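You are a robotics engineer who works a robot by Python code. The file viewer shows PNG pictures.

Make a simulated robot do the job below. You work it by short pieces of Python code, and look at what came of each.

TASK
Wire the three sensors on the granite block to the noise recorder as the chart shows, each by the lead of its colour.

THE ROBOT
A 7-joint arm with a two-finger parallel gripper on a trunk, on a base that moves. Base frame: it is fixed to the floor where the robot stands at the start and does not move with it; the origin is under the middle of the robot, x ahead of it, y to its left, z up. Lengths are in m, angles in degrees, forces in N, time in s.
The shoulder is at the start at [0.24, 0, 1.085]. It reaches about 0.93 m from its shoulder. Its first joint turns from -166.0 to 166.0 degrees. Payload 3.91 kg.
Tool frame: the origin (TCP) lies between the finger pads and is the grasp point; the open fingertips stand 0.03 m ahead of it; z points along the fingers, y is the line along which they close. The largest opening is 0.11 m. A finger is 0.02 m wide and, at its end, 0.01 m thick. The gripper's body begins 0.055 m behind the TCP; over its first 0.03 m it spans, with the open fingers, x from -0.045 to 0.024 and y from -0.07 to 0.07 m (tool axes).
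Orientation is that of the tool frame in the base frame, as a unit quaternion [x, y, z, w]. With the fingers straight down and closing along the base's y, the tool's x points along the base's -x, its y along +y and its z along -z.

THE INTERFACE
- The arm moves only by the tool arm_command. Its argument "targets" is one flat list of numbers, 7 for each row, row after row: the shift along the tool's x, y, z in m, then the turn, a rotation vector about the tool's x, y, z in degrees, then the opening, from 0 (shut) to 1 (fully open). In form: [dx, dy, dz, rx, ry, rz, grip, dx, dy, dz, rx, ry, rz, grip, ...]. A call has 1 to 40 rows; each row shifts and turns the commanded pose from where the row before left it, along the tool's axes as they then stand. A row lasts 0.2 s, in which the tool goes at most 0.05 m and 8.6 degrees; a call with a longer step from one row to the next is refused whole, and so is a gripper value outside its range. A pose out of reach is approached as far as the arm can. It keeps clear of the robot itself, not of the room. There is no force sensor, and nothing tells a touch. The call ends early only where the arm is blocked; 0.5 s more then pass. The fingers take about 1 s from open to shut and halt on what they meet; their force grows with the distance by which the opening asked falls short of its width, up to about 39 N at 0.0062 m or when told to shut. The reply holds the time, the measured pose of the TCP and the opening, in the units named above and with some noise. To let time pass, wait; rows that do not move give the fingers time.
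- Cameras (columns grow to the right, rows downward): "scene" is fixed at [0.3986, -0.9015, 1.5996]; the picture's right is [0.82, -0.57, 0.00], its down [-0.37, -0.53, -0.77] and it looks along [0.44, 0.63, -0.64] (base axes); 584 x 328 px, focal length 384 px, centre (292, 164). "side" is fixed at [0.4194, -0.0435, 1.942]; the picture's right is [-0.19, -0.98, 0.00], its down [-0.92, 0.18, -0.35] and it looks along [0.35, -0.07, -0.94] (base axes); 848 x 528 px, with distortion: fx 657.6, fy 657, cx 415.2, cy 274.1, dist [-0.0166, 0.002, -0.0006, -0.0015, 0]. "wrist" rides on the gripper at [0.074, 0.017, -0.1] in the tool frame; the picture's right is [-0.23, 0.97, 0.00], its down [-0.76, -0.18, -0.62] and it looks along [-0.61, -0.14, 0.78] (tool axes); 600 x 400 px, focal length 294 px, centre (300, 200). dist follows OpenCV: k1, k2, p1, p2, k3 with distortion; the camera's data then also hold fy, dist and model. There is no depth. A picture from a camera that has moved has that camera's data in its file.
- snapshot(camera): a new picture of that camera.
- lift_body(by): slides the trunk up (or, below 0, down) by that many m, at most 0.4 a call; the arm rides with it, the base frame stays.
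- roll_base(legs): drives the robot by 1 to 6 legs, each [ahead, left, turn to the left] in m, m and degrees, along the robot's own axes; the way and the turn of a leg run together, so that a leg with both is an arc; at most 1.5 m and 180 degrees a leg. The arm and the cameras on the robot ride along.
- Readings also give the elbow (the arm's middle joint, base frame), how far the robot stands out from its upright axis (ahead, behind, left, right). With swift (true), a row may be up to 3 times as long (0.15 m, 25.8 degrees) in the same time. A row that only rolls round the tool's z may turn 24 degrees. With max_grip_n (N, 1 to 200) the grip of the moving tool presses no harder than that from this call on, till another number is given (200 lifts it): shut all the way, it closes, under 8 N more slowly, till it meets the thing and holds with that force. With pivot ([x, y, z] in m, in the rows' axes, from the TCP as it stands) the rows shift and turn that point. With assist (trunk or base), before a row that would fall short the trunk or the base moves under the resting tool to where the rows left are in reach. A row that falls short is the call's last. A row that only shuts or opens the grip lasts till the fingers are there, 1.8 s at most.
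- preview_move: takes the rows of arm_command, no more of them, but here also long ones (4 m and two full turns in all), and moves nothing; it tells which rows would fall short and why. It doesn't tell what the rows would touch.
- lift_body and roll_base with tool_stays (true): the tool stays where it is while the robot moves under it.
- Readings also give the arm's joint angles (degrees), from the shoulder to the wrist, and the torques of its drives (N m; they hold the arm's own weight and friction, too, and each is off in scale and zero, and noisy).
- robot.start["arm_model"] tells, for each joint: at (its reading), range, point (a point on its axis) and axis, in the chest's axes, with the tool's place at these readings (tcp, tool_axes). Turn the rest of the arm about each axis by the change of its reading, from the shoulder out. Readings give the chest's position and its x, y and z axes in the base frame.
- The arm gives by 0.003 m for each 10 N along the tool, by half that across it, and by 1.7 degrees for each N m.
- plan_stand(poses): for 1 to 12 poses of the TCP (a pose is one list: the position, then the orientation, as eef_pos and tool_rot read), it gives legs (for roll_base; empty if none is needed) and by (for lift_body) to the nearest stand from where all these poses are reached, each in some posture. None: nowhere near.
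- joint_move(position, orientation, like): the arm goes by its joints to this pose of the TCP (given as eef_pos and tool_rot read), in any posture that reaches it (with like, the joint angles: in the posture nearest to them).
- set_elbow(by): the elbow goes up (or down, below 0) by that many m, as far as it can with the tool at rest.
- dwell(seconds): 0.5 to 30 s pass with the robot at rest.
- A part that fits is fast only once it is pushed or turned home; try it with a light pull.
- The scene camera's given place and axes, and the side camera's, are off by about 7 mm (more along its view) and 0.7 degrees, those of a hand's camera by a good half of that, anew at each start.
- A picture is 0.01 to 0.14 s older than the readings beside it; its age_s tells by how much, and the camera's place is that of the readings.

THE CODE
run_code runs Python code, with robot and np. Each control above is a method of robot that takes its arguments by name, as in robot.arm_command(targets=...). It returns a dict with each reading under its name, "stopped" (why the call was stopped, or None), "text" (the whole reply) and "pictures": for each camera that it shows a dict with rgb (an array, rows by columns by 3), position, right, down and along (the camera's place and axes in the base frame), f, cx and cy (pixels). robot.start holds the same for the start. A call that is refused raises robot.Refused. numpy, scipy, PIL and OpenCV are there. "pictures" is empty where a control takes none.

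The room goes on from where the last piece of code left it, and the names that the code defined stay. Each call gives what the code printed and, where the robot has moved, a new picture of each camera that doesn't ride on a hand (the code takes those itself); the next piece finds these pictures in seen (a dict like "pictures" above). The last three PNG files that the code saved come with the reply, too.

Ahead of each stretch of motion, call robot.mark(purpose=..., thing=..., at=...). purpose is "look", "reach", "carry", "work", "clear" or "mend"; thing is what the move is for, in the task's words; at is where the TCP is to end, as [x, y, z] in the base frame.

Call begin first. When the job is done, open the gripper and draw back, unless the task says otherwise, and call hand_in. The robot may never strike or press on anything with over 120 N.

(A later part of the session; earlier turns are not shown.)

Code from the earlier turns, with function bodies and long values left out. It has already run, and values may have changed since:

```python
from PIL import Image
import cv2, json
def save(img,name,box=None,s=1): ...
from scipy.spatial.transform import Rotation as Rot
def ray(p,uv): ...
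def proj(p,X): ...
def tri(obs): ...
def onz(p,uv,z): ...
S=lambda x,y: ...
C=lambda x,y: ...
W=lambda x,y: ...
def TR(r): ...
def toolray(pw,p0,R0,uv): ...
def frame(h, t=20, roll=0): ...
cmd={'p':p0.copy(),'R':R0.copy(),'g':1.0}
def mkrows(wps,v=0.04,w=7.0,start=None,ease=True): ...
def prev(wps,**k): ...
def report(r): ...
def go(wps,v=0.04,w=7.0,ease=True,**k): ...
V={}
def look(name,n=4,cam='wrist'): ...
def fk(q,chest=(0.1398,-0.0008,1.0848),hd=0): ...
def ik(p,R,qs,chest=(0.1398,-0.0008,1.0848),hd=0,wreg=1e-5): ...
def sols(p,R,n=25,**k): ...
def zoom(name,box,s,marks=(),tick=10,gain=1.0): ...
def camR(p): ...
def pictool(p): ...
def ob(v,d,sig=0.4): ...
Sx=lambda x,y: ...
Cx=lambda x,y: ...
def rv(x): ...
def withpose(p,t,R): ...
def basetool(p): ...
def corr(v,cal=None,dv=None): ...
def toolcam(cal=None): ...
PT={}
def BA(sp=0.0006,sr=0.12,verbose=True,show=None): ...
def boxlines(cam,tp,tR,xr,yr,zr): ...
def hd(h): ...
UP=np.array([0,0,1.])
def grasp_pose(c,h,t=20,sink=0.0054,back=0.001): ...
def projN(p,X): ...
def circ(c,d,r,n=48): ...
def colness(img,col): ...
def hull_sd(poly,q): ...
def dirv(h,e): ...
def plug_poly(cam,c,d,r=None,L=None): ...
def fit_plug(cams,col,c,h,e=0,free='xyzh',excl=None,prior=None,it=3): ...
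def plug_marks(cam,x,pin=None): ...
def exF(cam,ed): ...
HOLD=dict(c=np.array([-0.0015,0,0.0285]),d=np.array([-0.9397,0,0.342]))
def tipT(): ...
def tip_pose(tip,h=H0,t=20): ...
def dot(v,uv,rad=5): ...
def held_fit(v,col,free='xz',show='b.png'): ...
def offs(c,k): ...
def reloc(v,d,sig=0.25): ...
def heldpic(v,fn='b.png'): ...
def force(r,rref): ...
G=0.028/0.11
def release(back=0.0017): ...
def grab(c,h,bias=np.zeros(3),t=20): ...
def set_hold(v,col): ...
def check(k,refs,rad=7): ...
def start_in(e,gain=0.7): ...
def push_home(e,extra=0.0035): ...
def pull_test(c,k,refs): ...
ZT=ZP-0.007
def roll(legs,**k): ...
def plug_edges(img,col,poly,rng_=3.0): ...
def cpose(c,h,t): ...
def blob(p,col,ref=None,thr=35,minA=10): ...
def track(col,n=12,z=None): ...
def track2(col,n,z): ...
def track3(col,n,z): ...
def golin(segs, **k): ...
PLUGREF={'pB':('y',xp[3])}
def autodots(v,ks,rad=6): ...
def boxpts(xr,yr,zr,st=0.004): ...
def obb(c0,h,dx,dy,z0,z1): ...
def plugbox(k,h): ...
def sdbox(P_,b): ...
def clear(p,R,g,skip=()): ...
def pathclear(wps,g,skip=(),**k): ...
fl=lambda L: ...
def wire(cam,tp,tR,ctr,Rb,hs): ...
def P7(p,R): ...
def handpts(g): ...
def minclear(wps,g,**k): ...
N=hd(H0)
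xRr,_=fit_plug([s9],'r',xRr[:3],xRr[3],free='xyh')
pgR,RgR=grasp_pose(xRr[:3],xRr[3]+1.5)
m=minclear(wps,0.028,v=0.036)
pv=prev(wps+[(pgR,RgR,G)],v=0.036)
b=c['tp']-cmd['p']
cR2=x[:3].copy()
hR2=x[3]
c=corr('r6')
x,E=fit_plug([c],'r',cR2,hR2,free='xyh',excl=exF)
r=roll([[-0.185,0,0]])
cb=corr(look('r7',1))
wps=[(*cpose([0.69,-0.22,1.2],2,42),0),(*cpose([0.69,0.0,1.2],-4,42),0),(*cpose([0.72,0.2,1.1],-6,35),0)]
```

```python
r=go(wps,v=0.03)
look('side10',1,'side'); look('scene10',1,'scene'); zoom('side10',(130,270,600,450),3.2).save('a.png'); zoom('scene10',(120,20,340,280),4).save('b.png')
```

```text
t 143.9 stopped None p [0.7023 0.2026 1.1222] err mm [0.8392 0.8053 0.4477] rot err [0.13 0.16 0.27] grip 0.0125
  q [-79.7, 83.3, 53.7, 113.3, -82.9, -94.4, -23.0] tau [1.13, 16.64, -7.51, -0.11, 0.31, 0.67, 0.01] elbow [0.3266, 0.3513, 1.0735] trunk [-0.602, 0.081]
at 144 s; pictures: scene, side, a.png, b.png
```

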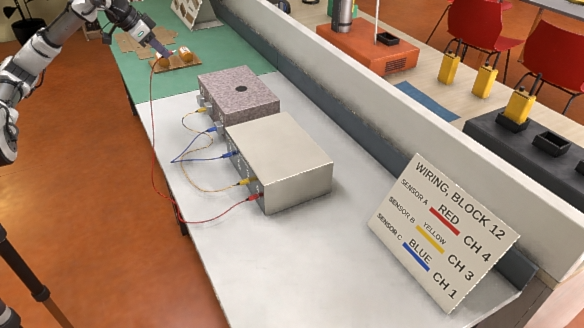

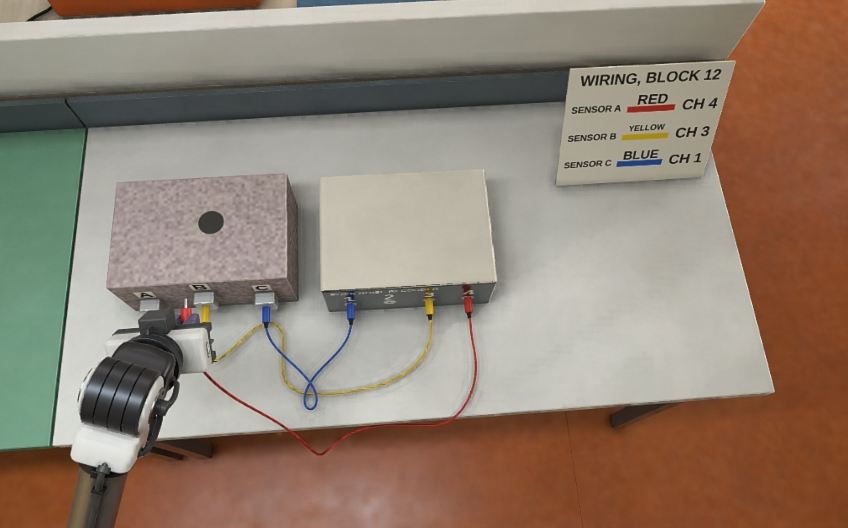

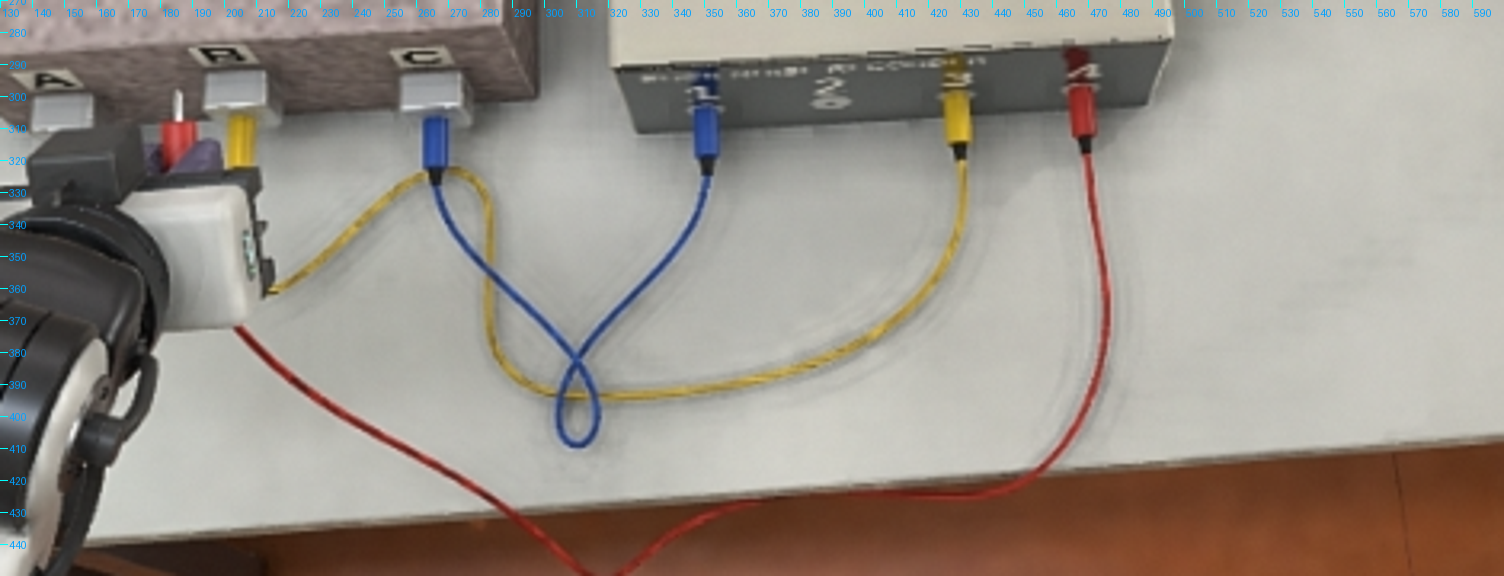

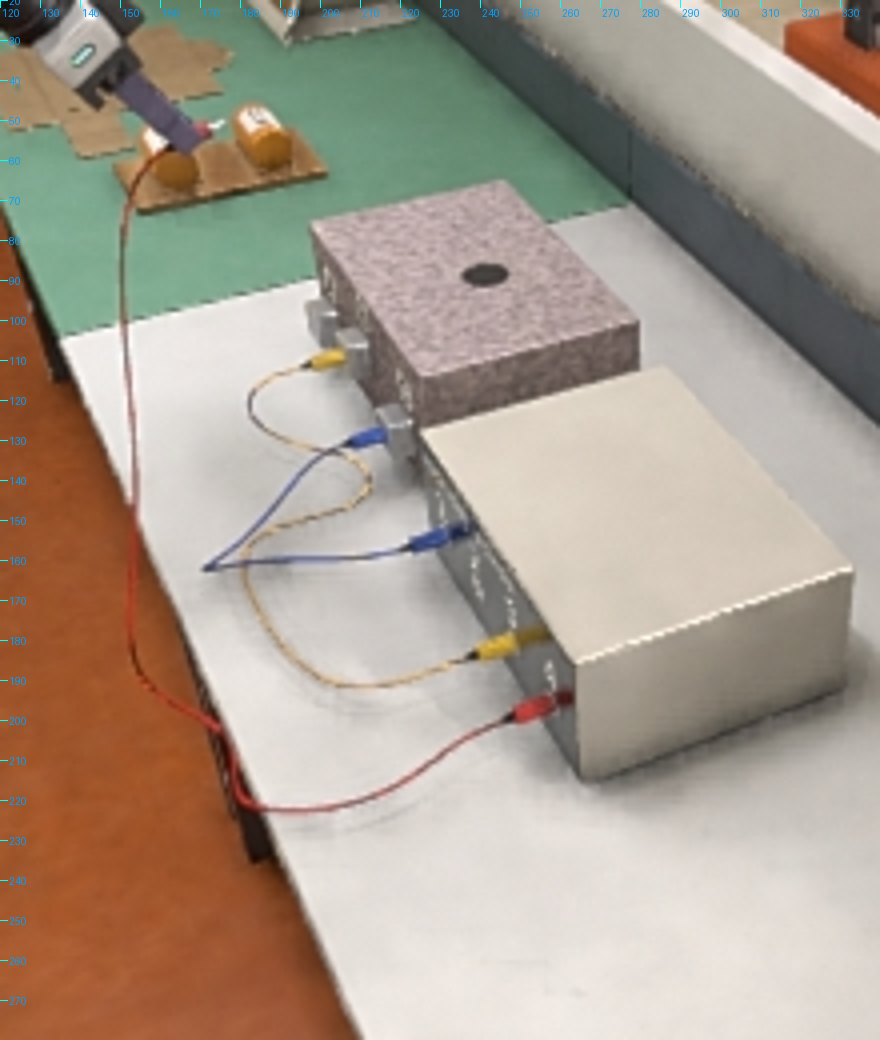

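```python
H0=-6.6; N=hd(H0); LAT=hd(H0+90)
p2,R2=tip_pose(PT['sA']-N*0.012+LAT*0.008,H0); print(p2)
wps=[(*cpose([0.79,0.34,1.12],-6.6,35),0),(*cpose([0.81,0.40,1.06],-6.6,31),0),(p2+LAT*0.025-N*0.003+UP*0.07,frame(H0,23),0),(p2,R2,0)]
m=minclear(wps,0.014,v=0.028); pv=prev(wps+[(p2+N*0.03,R2,0)],v=0.028); assert m>12 and 'every row' in pv['text']
r=go(wps,v=0.028)
look('r8',6); c=corr('r8'); zoom('r8',(0,0,600,400),2.5,[proj(c,PT[k]) for k in ['sA','sB','blk_bfl']]).save('a.png'); heldpic('r8')
```

```text
[0.7865 0.35   0.8556]
[219.1, 217.2, 215.4, 214.0, 213.1, 210.0, 200.1, 183.8, 165.2, 145.1, 123.4, 100.6, 79.4, 62.5, 54.1, 54.1, 38.1, 30.9, 30.4]
20 every row is in reach
t 148.7 stopped None p [0.7853 0.3511 0.8531] err mm [-1.1742  1.1324 -2.4595] rot err [-0.24  0.05  0.04] grip 0.0125
  q [-73.8, 70.4, 71.3, 78.3, -69.3, -83.3, 7.6] tau [0.51, 19.78, -8.12, 3.56, -0.1, 0.44, 0.01] elbow [0.364, 0.3189, 0.9777] trunk [-0.602, 0.08]
r8 cam in measured tool [ 0.0719  0.0162 -0.0994] in cmd tool [ 0.074   0.0174 -0.0975] age 0.02
at 149 s; pictures: scene, side, a.png, b.png
```

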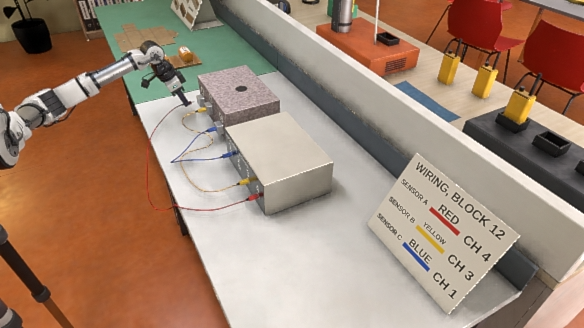

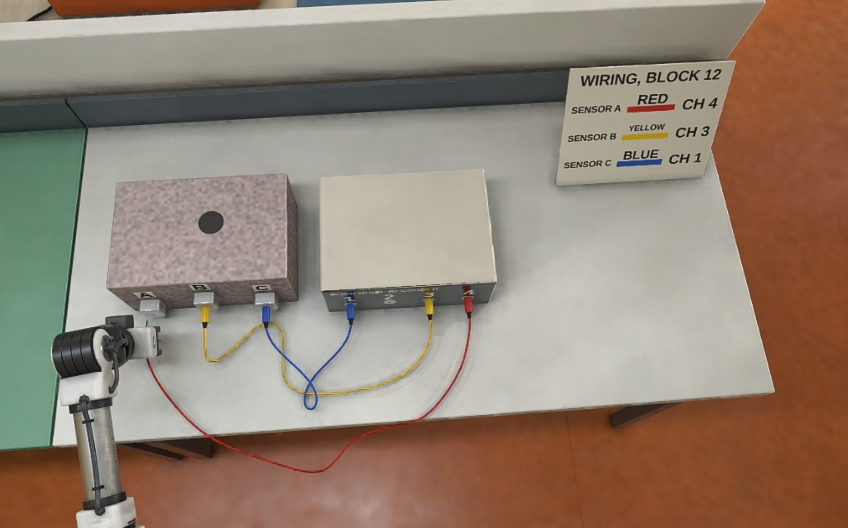

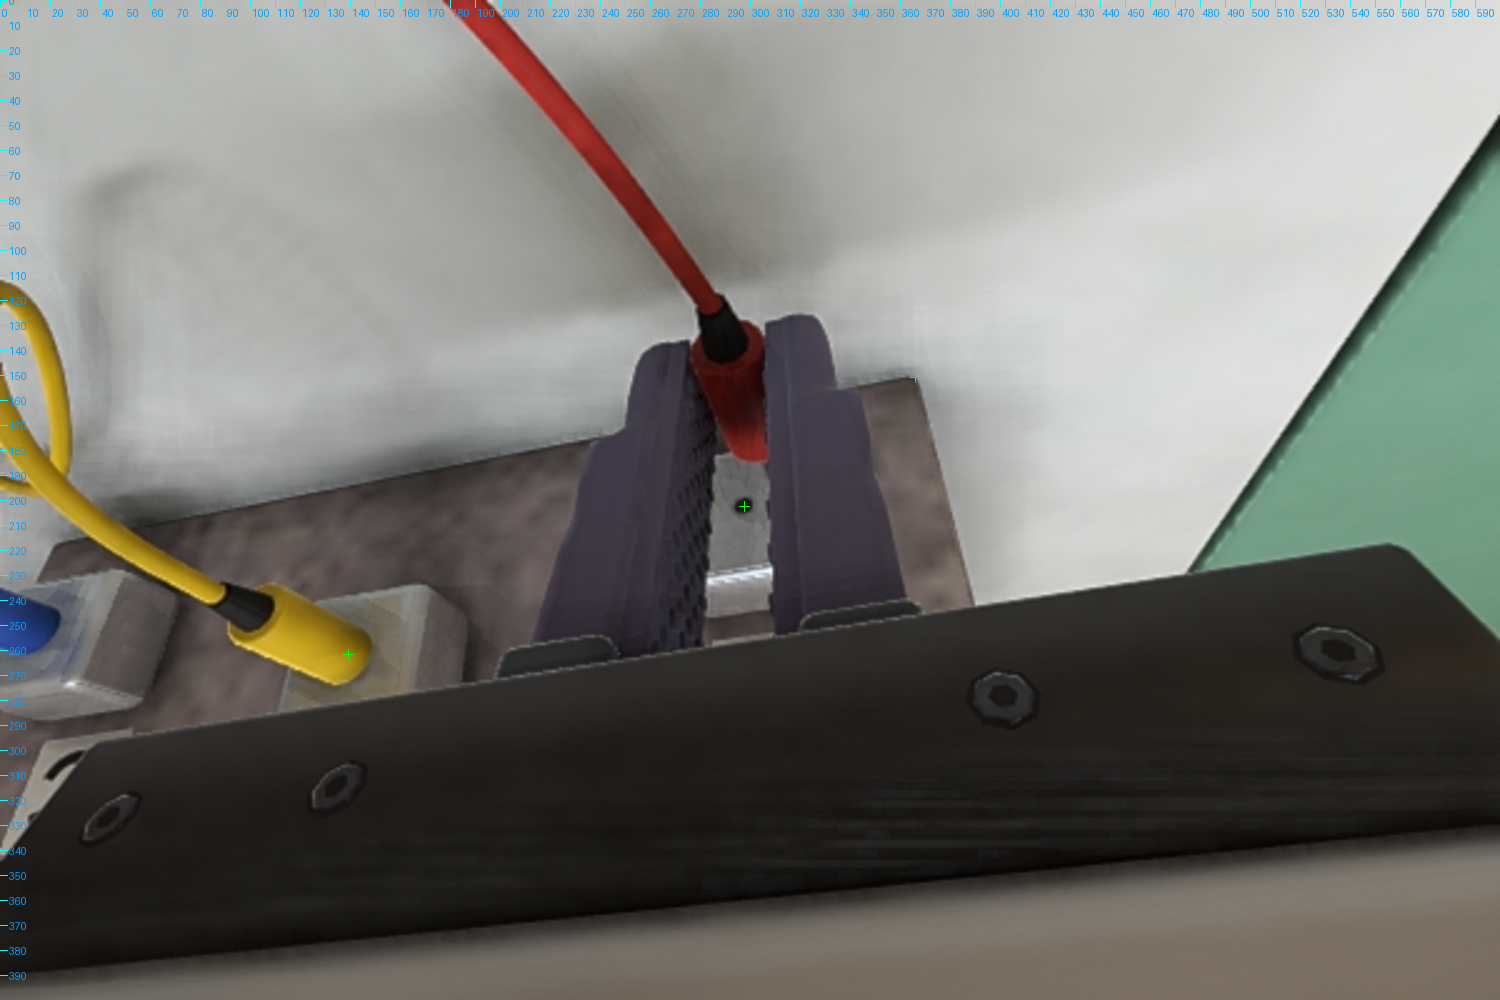

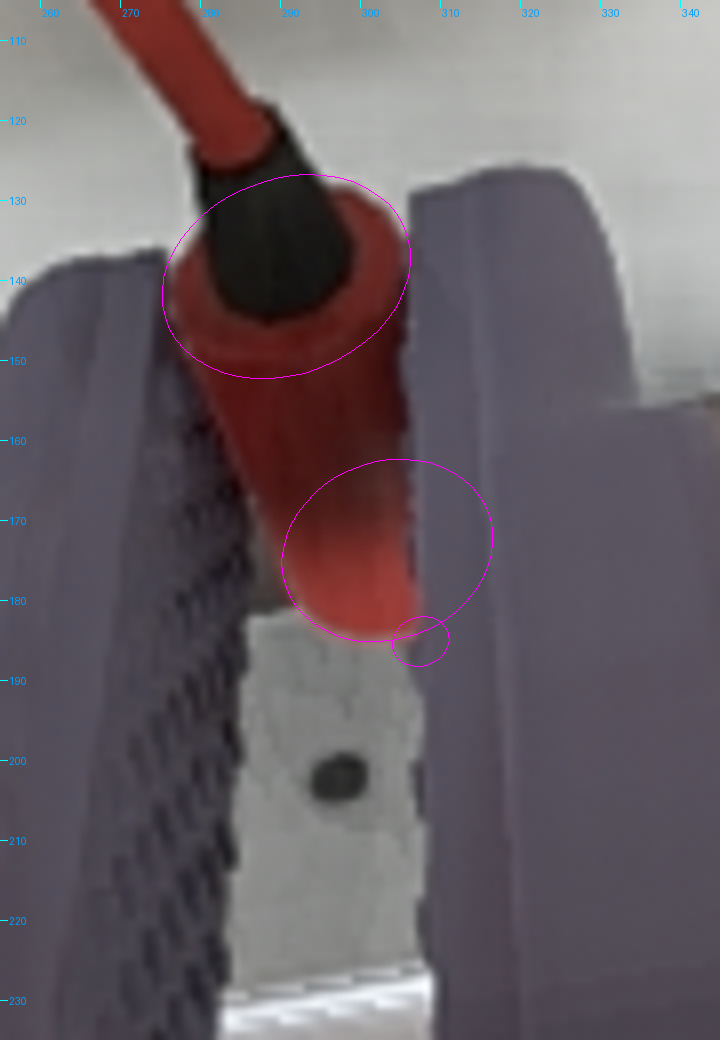

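```python
def corner(v,uv):
    g=V[v]['rgb'].astype(np.float32).mean(2); p=np.array([[uv]],np.float32)-0.5
    cv2.cornerSubPix(g,p,(5,5),(-1,-1),(3,40,0.001)); return p[0,0].astype(float)+0.5
d=autodots('r8',['sA','pB'],6); c=reloc('r8',d); e=offs(c,'sA')
u=corner('r8',proj(c,PT['blk_bfl'])); PT['cornA']=onz(c,u,ZT); print(u,PT['cornA'],PT['blk_bfl'])
xp,_=fit_plug([c],'y',PT['pB'],PLUGREF['pB'][1],free='xyh'); PT['pB']=xp[:3]; PLUGREF['pB']=('y',xp[3])
_ad2=autodots
def autodots(v,ks,rad=6):
    d=_ad2(v,[k for k in ks if k!='cornA'],rad)
    if 'cornA' in ks: d['cornA']=corner(v,proj(corr(v),PT['cornA']))
    return d
r=go([(cmd['p']+e-N*0.0035-UP*0.0005,cmd['R'],0)],v=0.005); ref=r
v,c,e=check('sA',['cornA','pB'])
zoom(v,(0,0,600,400),2.5,[proj(c,PT[k]) for k in ['sA','sB','cornA']]).save('a.png')
```

```text
plug [ 0.8108  0.2376  0.8504 -6.1884  0.      0.007   0.028 ] n [167] med res 0.35
reloc [ 0.72 -0.02 -0.37] [ 0.06 -0.01 -0.  ] res [-0.04  0.1   0.04 -0.09]
to hole: along 11.70 lat -8.67 up 2.79 mm
[366.1253 150.6627] [0.8671 0.3818 0.7798] [0.8667 0.3818 0.7801]
plug [ 0.8107  0.2386  0.8504 -8.3     0.      0.007   0.028 ] n [166] med res 0.23
t 149.8 stopped None p [0.7939 0.3414 0.8566] err mm [ 0.2766  0.9889 -1.2462] rot err [-0.26 -0.06  0.15] grip 0.0125
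  q [-72.7, 70.6, 71.1, 78.5, -69.0, -83.6, 6.4] tau [1.01, 20.51, -8.24, 3.54, -0.06, 0.49, 0.02] elbow [0.369, 0.3193, 0.9802] trunk [-0.602, 0.08]
w118 cam in measured tool [ 0.0731  0.0165 -0.1016] in cmd tool [ 0.0736  0.0175 -0.1002] age 0.038
plug [ 0.8135  0.2366  0.8504 -8.3     0.      0.007   0.028 ] n [168] med res 0.4
reloc [-0.73 -0.38 -1.18] [ 0.03  0.01 -0.03] res [-0.01 -0.06 -0.03 -0.  ]
to hole: along 4.46 lat 0.27 up -0.55 mm
w118 tool-cmd [-0.61  0.47 -1.74]
at 150 s; pictures: scene, side, a.png
```

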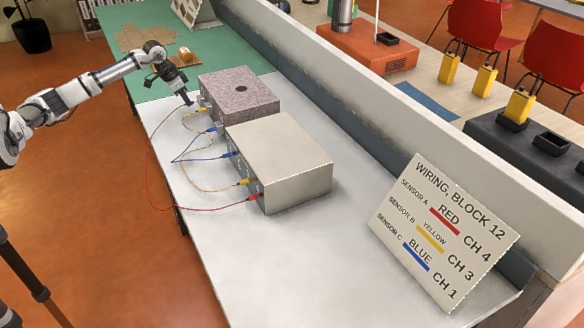

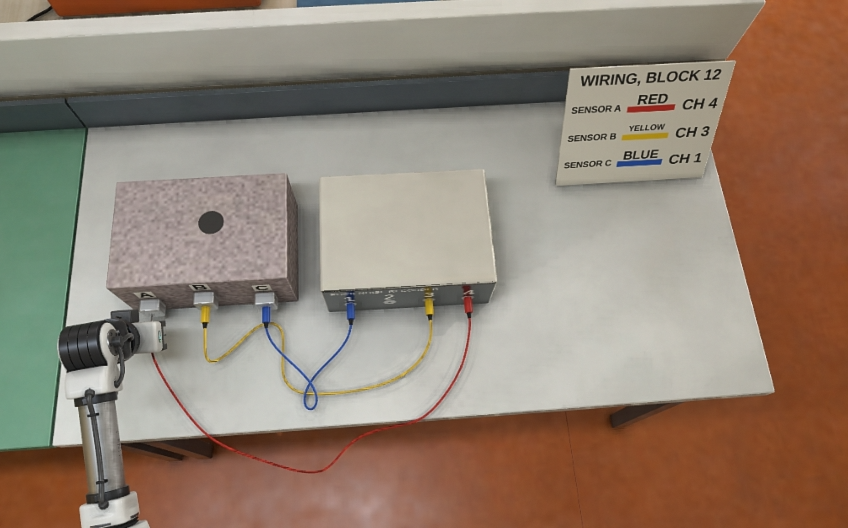

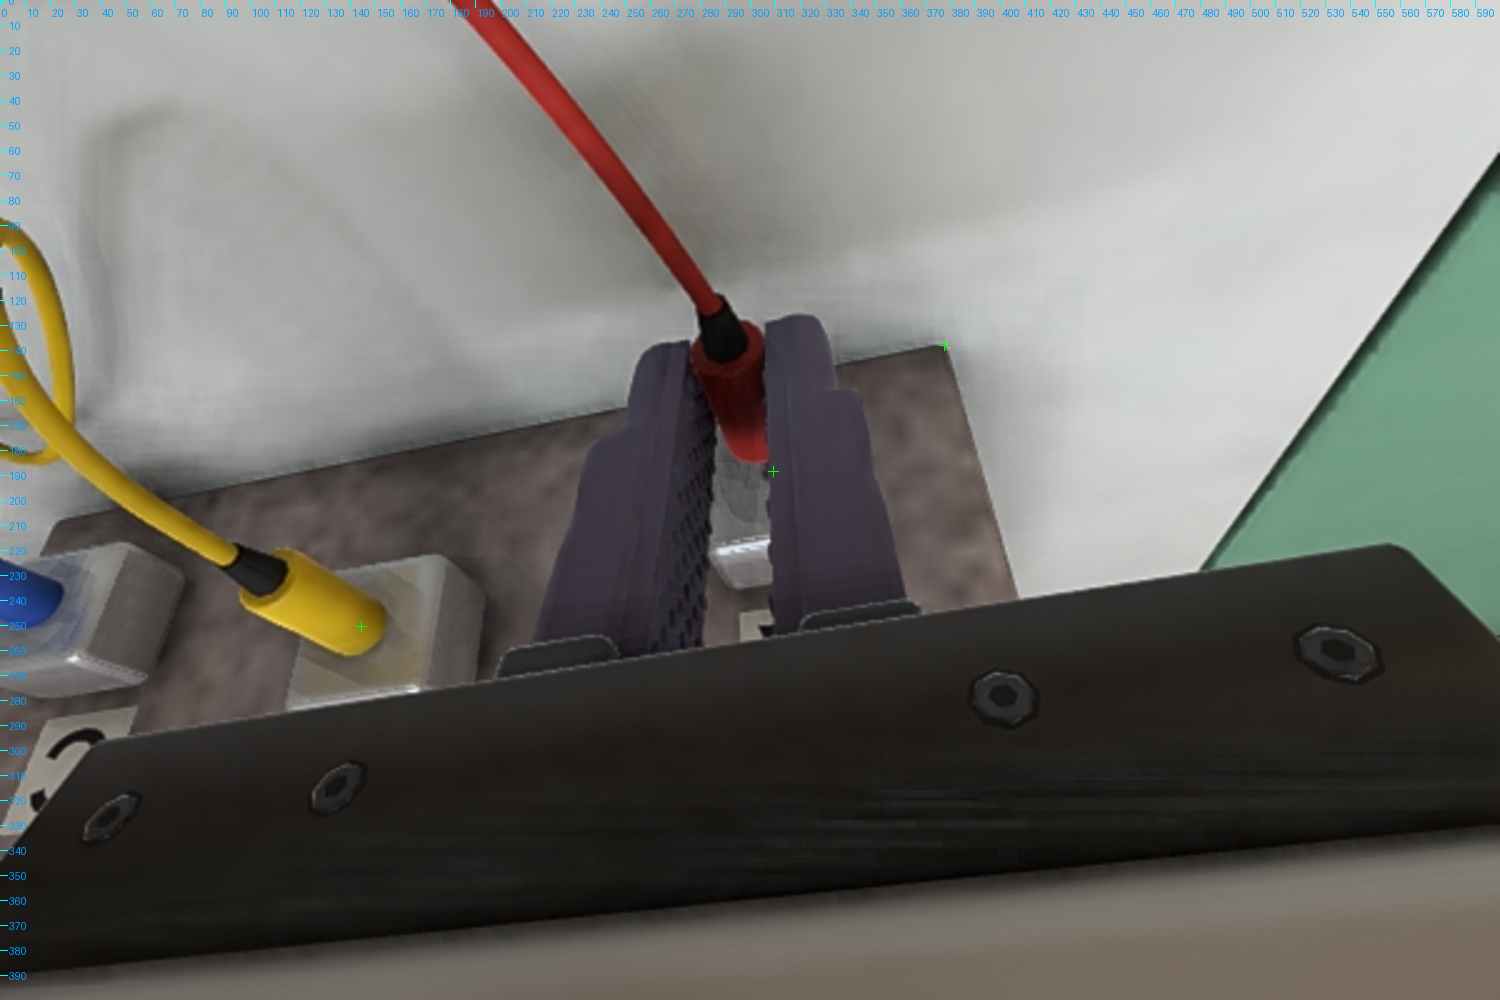

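```python
robot.mark(purpose='work',thing='push the red plug into sensor A',at=[float(a) for a in cmd['p']+N*0.016])
r=start_in(e); F=force(r,ref); v,c,e=check('sA',['cornA','pB'])
if e@N<-0.0035 and F@N<7:
    r=push_home(e,0.004); F=force(r,ref); v,c,e=check('sA',['cornA','pB'])
heldpic(v)
im=Image.new('RGB',(1500,900))
for i,vv in enumerate(['w9','w107',v]): im.paste(zoom(vv,(280,165,310,221),16,gain=1.5),(500*i,0))
im.save('a.png')
```

```text
t 150.8 stopped None p [0.8022 0.3402 0.8551] err mm [-1.8322  0.8064 -2.3605] rot err [-0.24  0.41  0.15] grip 0.0125
  q [-70.9, 71.1, 70.8, 76.2, -69.0, -83.5, 6.7] tau [2.63, 21.68, -8.9, 3.88, -0.22, 1.47, 0.07] elbow [0.3792, 0.3158, 0.9809] trunk [-0.602, 0.08]
push force along 4.1 lat -0.0 up 0.9
w119 cam in measured tool [ 0.0725  0.0168 -0.1007] in cmd tool [ 0.0745  0.0175 -0.0995] age 0.04
plug [ 0.8107  0.2385  0.8504 -8.3     0.      0.007   0.028 ] n [186] med res 0.27
reloc [ 0.12 -0.   -0.01] [ 0.02 -0.01 -0.01] res [-0.   -0.02  0.01  0.03]
to hole: along -4.98 lat -0.05 up 0.34 mm
w119 tool-cmd [-1.41  0.72 -1.97]
t 151.8 stopped None p [0.8089 0.34   0.856 ] err mm [-5.6779  1.8266 -1.4605] rot err [-0.19  0.86  0.03] grip 0.0125
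  q [-69.2, 71.5, 70.5, 73.9, -69.1, -83.6, 7.4] tau [5.9, 23.08, -9.79, 4.17, -0.01, 3.68, 0.03] elbow [0.3902, 0.312, 0.9827] trunk [-0.602, 0.08]
push force along 14.3 lat 2.1 up 0.2
w120 cam in measured tool [ 0.074   0.0164 -0.101 ] in cmd tool [ 0.0786  0.0178 -0.1026] age 0.041
plug [ 0.8107  0.2378  0.8504 -8.3     0.      0.007   0.028 ] n [196] med res 0.38
reloc [ 1.01 -0.73 -0.89] [-0.04  0.02  0.01] res [ 0.07  0.   -0.12 -0.01]
to hole: along -11.67 lat 0.29 up 0.68 mm
w120 tool-cmd [-5.12  0.89 -2.01]
at 152 s; pictures: scene, side, b.png, a.png
```

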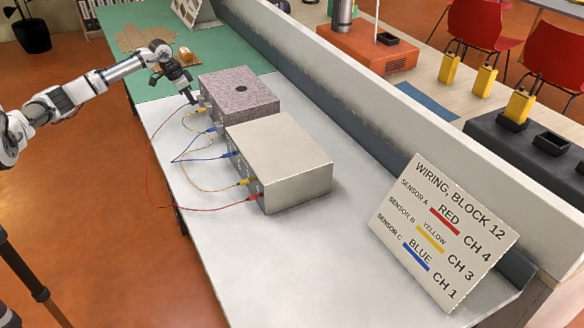

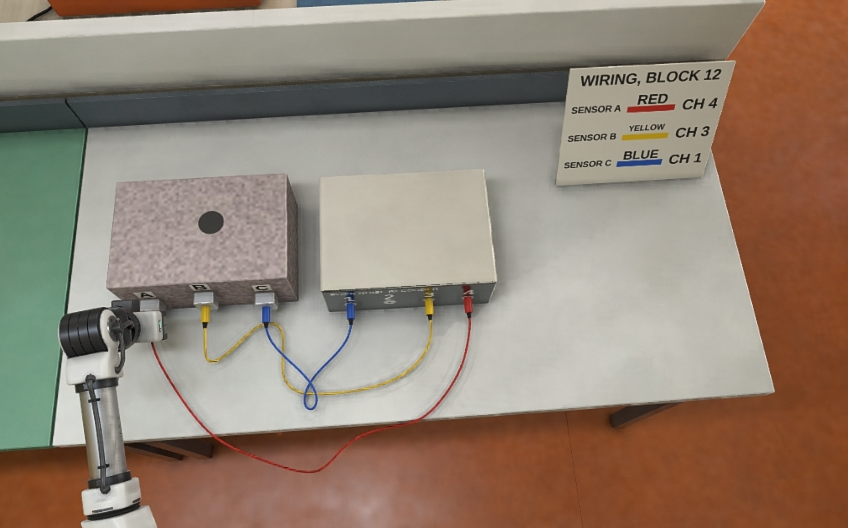

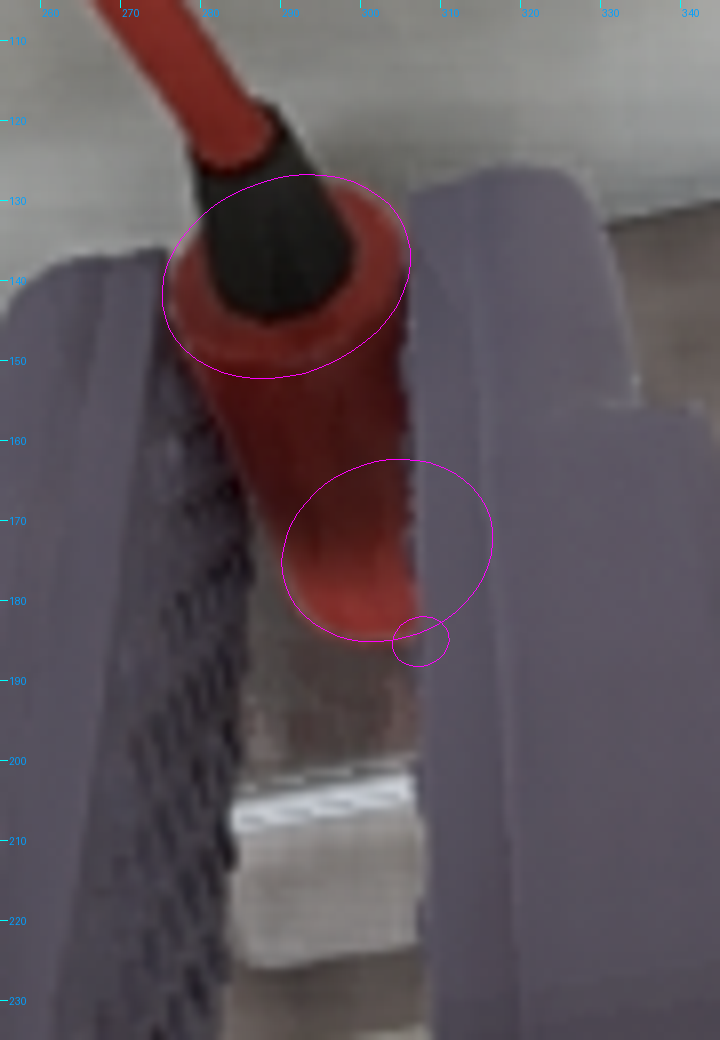

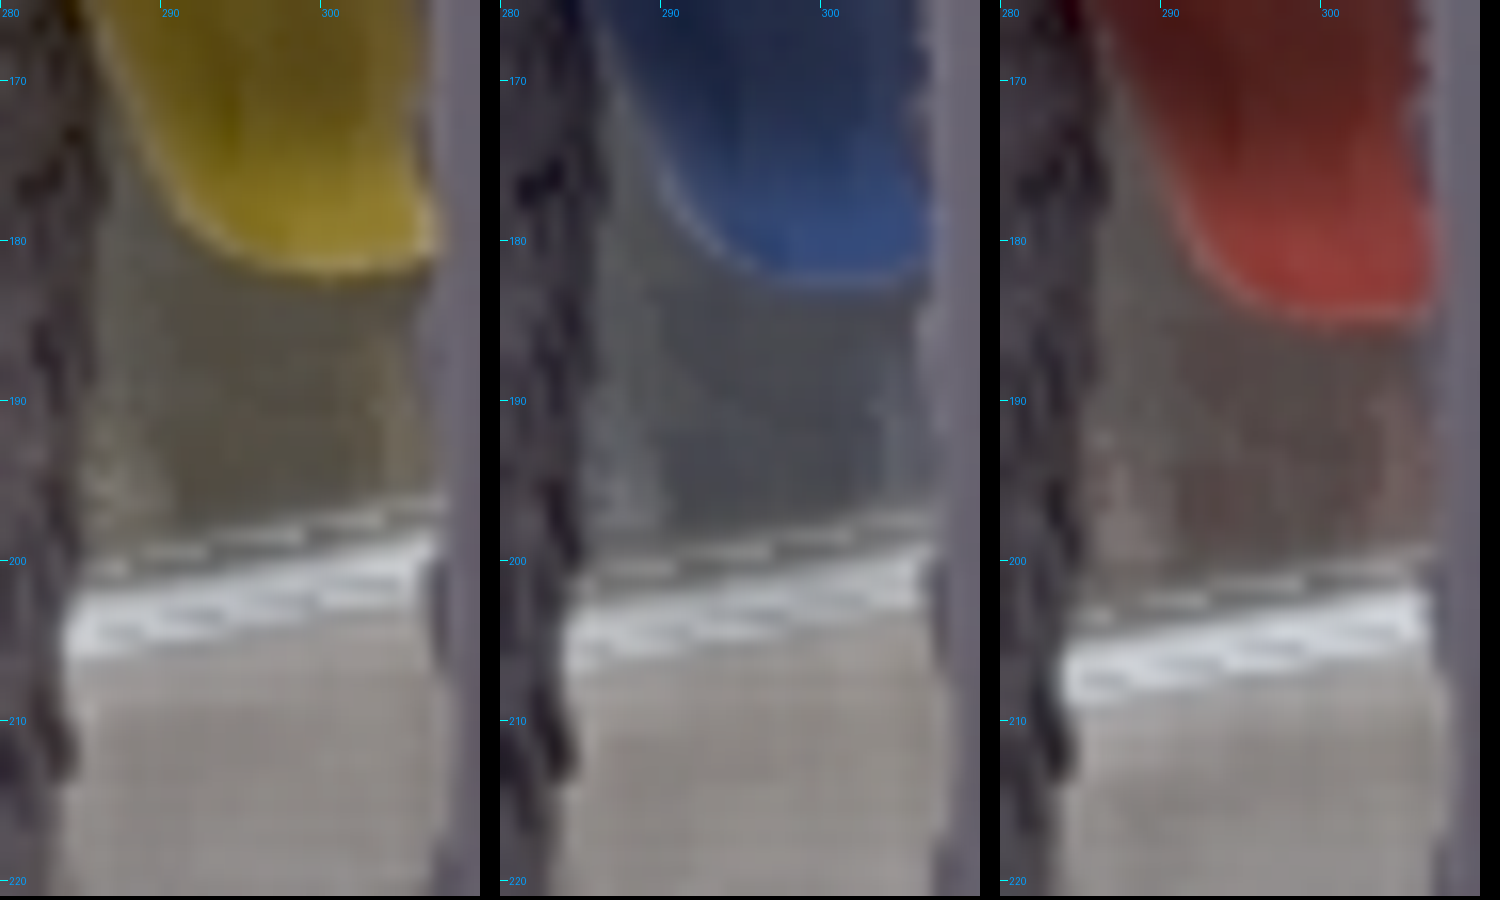

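```python
r=go([(cmd['p']-N*0.0076,cmd['R'],0)],v=0.0035,ease=False); F=force(r,ref); v,c,e=check('sA',['cornA','pB'])
```

```text
t 152.5 stopped None p [0.8085 0.3398 0.8555] err mm [ 1.4718  0.7531 -1.9605] rot err [-0.03  0.04  0.19] grip 0.0125
  q [-70.0, 71.1, 70.5, 75.3, -68.5, -83.1, 6.8] tau [0.24, 20.6, -8.55, 4.5, -0.73, -0.05, 0.16] elbow [0.3831, 0.3099, 0.9833] trunk [-0.602, 0.08]
push force along -3.2 lat -2.8 up 2.5
w121 cam in measured tool [ 0.0742  0.0165 -0.1017] in cmd tool [ 0.0736  0.0171 -0.0994] age 0.026
plug [ 0.8108  0.2376  0.8504 -8.3     0.      0.007   0.028 ] n [196] med res 0.44
reloc [ 1.04 -0.77 -1.11] [-0.1   0.06  0.06] res [ 0.1   0.05 -0.17 -0.09]
to hole: along -11.46 lat 0.25 up 0.64 mm
w121 tool-cmd [ 1.84 -0.11 -2.47]
at 153 s; pictures: scene, side
```

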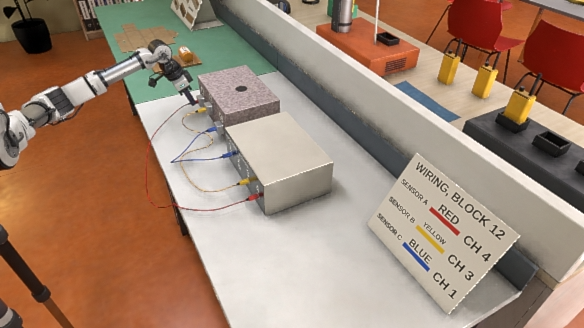

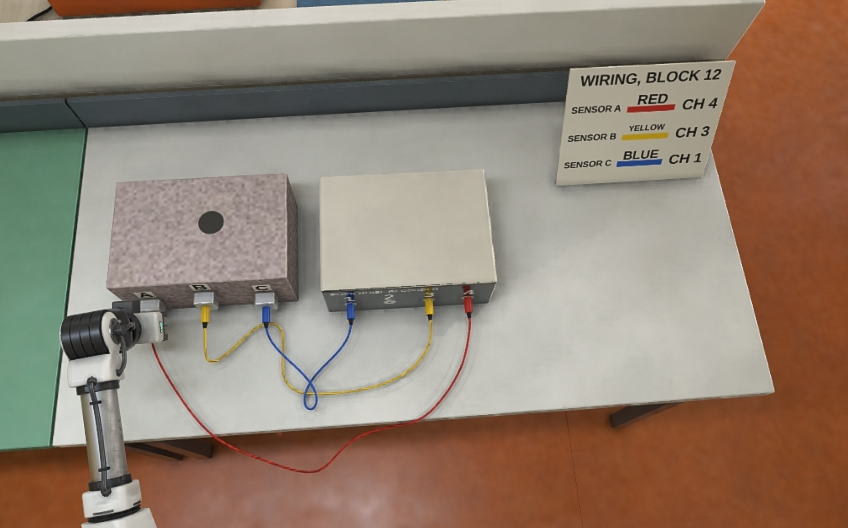

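```python
pend=np.array([0.64,0.33,1.03])
robot.mark(purpose='clear',thing='red plug in sensor A',at=[float(a) for a in pend])
r=release(0.0014)
wps=[(cmd['p']-N*0.012+UP*0.04,cmd['R'],G),(pend,frame(H0,20),1.0)]
pv=prev(wps,v=0.03); assert 'every row' in pv['text']
r=go(wps,v=0.03)
look('end',6); look('sideE',8,'side'); look('sceneE',8,'scene'); sE=corr('sideE'); marks=[]
for k,col,h in [('sA','r',-6.6),('sB','y',-6.6),('sC','b',-6.6),('ch1','b',-6.95),('ch3','y',-6.95),('ch4','r',-6.95)]:
    c0_=PT[k]-hd(h)*0.014; x,_=fit_plug([sE],col,c0_,h,free='xy'); print(k,'off seat along/lat mm',round((x[:3]-c0_)@hd(h)*1e3,1),round((x[:3]-c0_)@hd(h+90)*1e3,1)); marks+=plug_marks(sE,np.r_[c0_,h,0,0.007,0.028],1e-5)[:2]
zoom('sideE',(120,265,510,345),4,marks,tick=50).save('a.png'); zoom('end',(0,0,600,400),2.5,tick=100).save('b.png')
d=np.abs(V['sideE']['rgb'].astype(float)-V['side0']['rgb']).max(2); save(np.clip(d*4,0,255).astype(np.uint8),'c.png',None,1.6)
```

```text
t 153.4 stopped None p [0.8076 0.338  0.8569] err mm [-0.819  -0.886  -0.5605] rot err [-0.03  0.04  0.19] grip 0.0287
  q [-70.1, 71.1, 70.4, 75.5, -68.5, -83.2, 6.7] tau [0.54, 20.51, -8.01, 3.18, -0.2, 0.49, 0.1] elbow [0.3831, 0.3099, 0.9833] trunk [-0.602, 0.08]
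10 every row is in reach
t 155.9 stopped None p [0.6399 0.3302 1.0291] err mm [-0.1  0.2 -0.9] rot err [ 0.21 -0.09  0.12] grip 0.1103
  q [-92.0, 80.2, 61.8, 105.1, -85.7, -99.5, -3.1] tau [0.45, 16.77, -8.29, 0.95, -0.14, 0.46, 0.1] elbow [0.2552, 0.3567, 1.0433] trunk [-0.602, 0.08]
end cam in measured tool [ 0.0728  0.0164 -0.0996] in cmd tool [ 0.0734  0.0161 -0.0988] age 0.048
plug [ 0.8225  0.3379  0.8286 -6.6     0.      0.007   0.028 ] n [62] med res 0.32
sA off seat along/lat mm 0.9 0.1
plug [ 0.8124  0.2387  0.8504 -6.6     0.      0.007   0.028 ] n [62] med res 0.42
sB off seat along/lat mm 2.1 0.2
plug [ 0.7999  0.1391  0.8283 -6.6     0.      0.007   0.028 ] n [61] med res 0.46
sC off seat along/lat mm 1.1 0.1
plug [ 0.7805 -0.008   0.8236 -6.95    0.      0.007   0.028 ] n [60] med res 0.3
ch1 off seat along/lat mm 1.0 0.2
plug [ 0.763  -0.1471  0.8236 -6.95    0.      0.007   0.028 ] n [59] med res 0.47
ch3 off seat along/lat mm 0.5 0.4
plug [ 0.7539 -0.2165  0.8236 -6.95    0.      0.007   0.028 ] n [59] med res 0.46
ch4 off seat along/lat mm -0.1 0.6
at 156 s; pictures: scene, side, a.png, b.png, c.png
```

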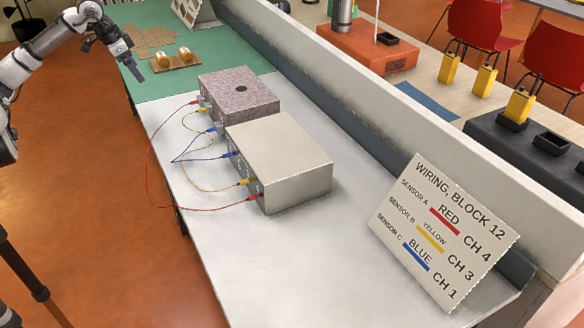

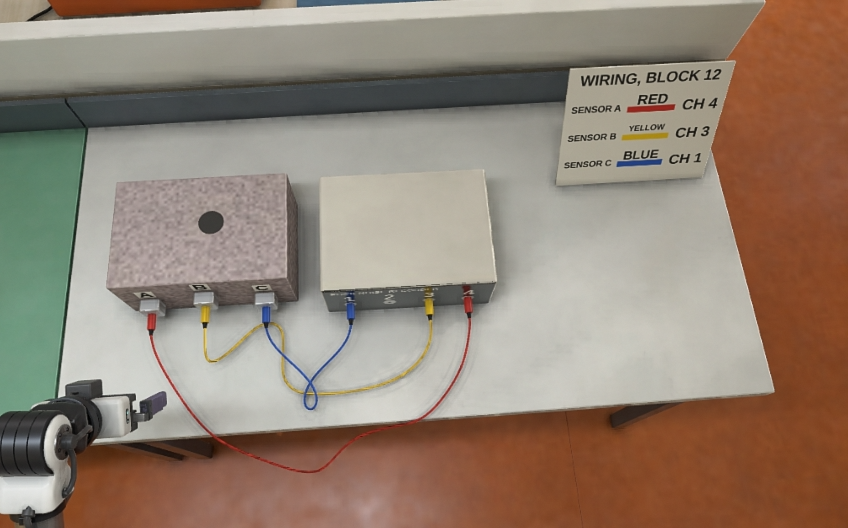

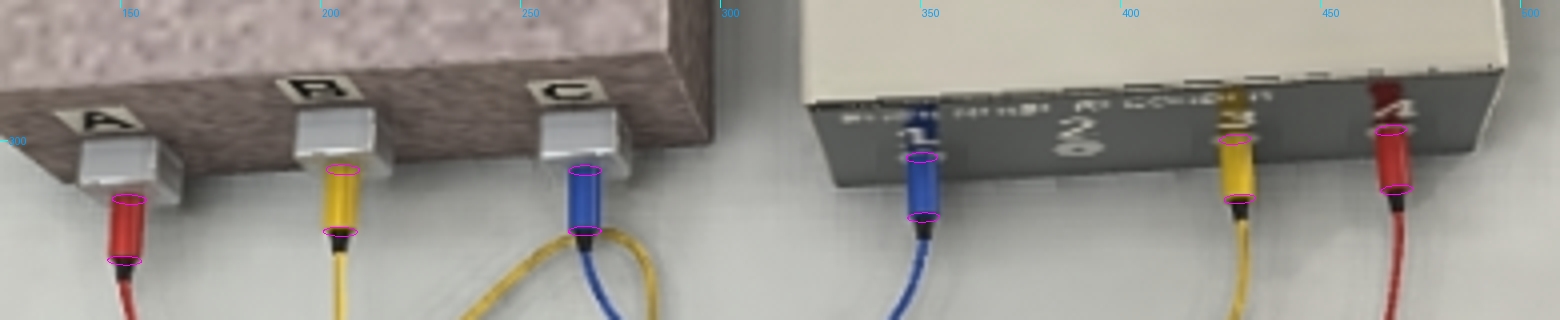

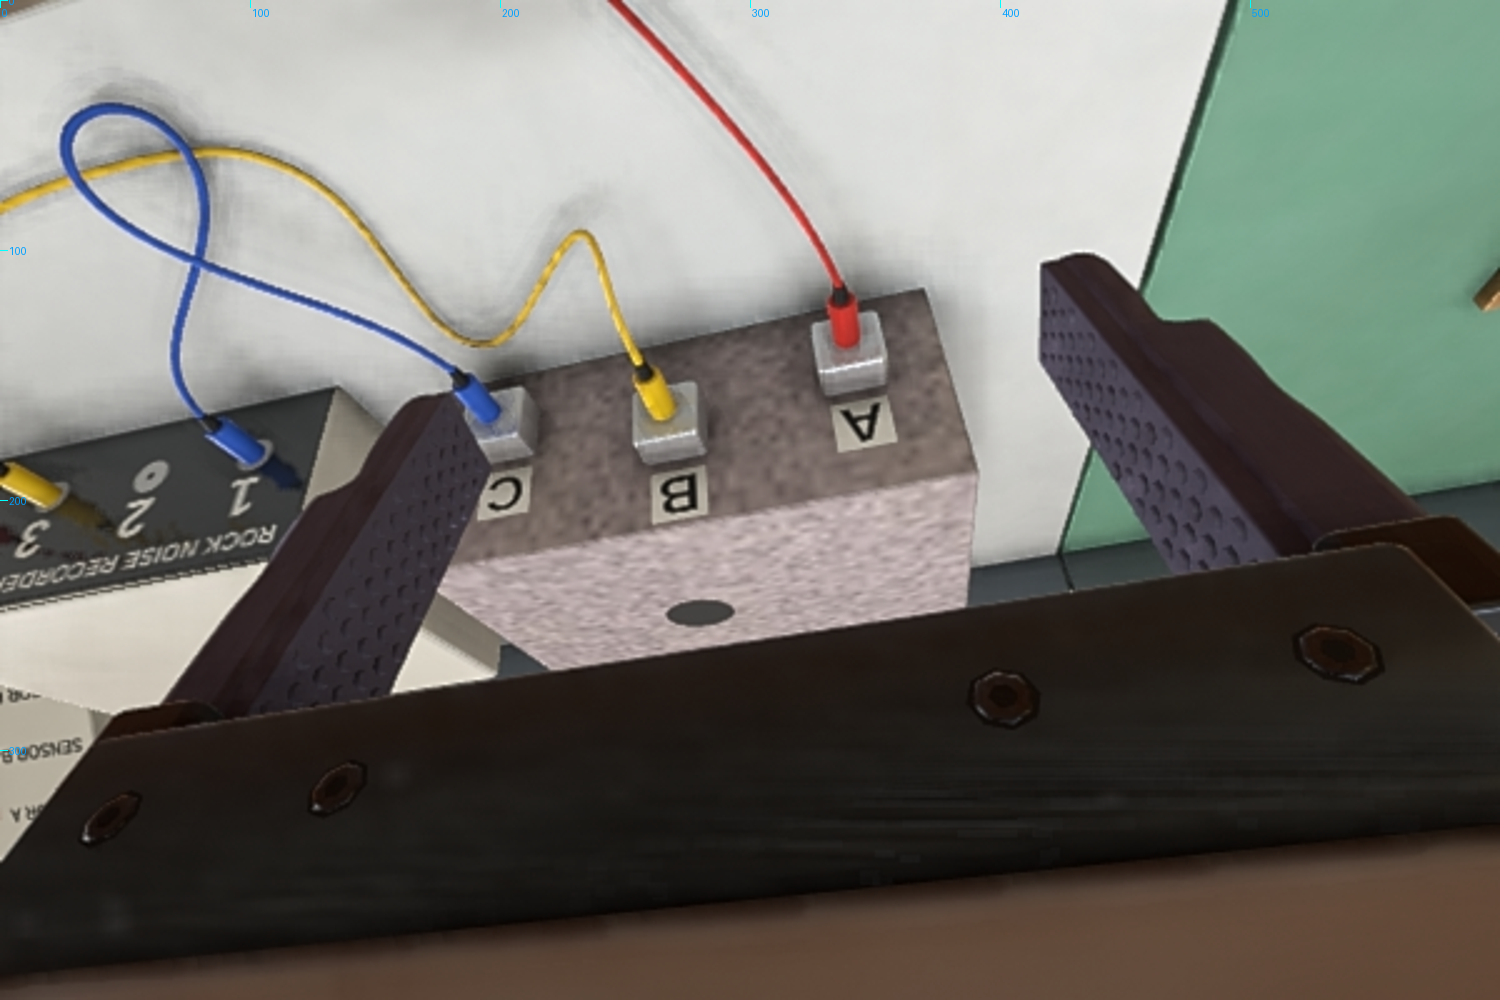

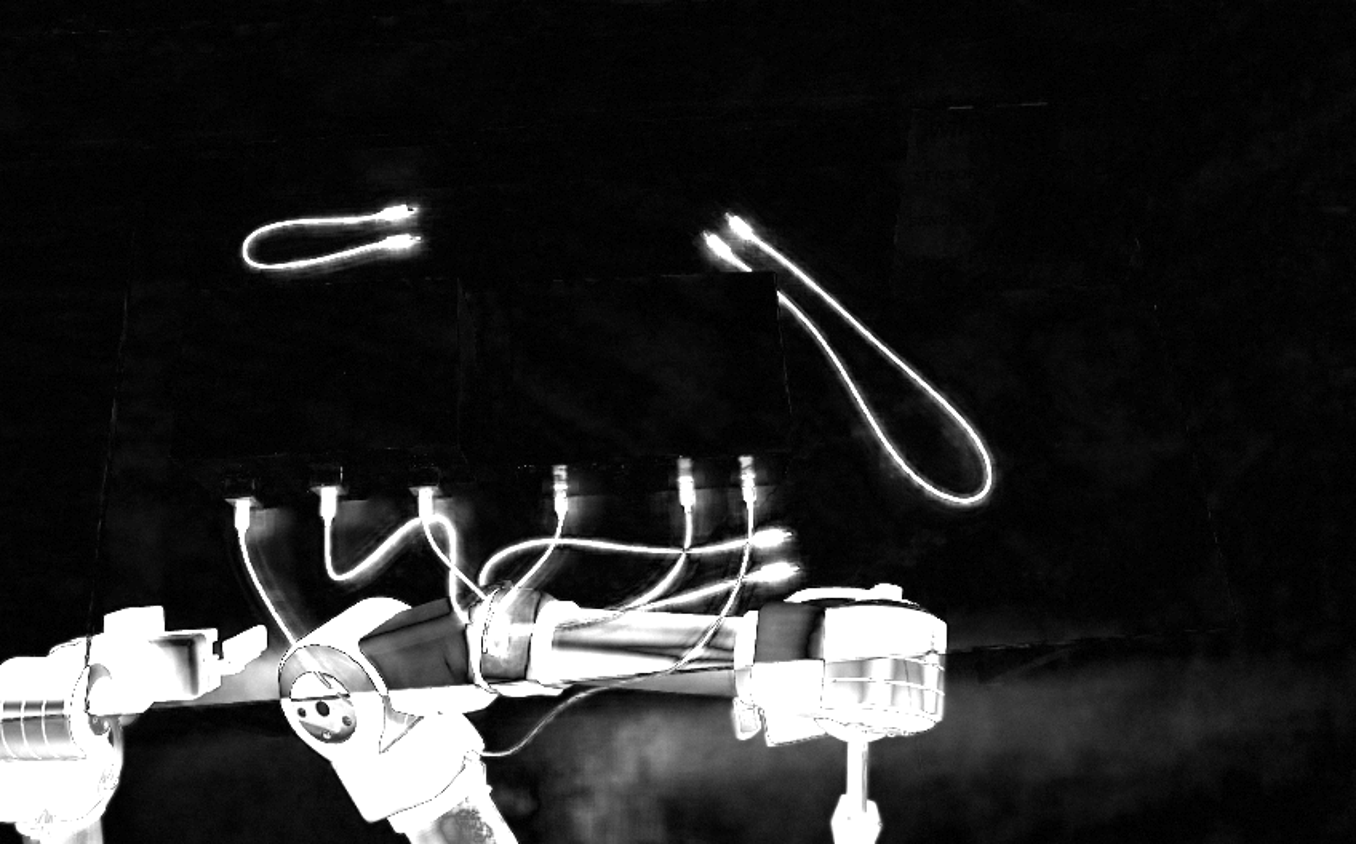

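Request:
hand_in()

```text
Handed in.
```

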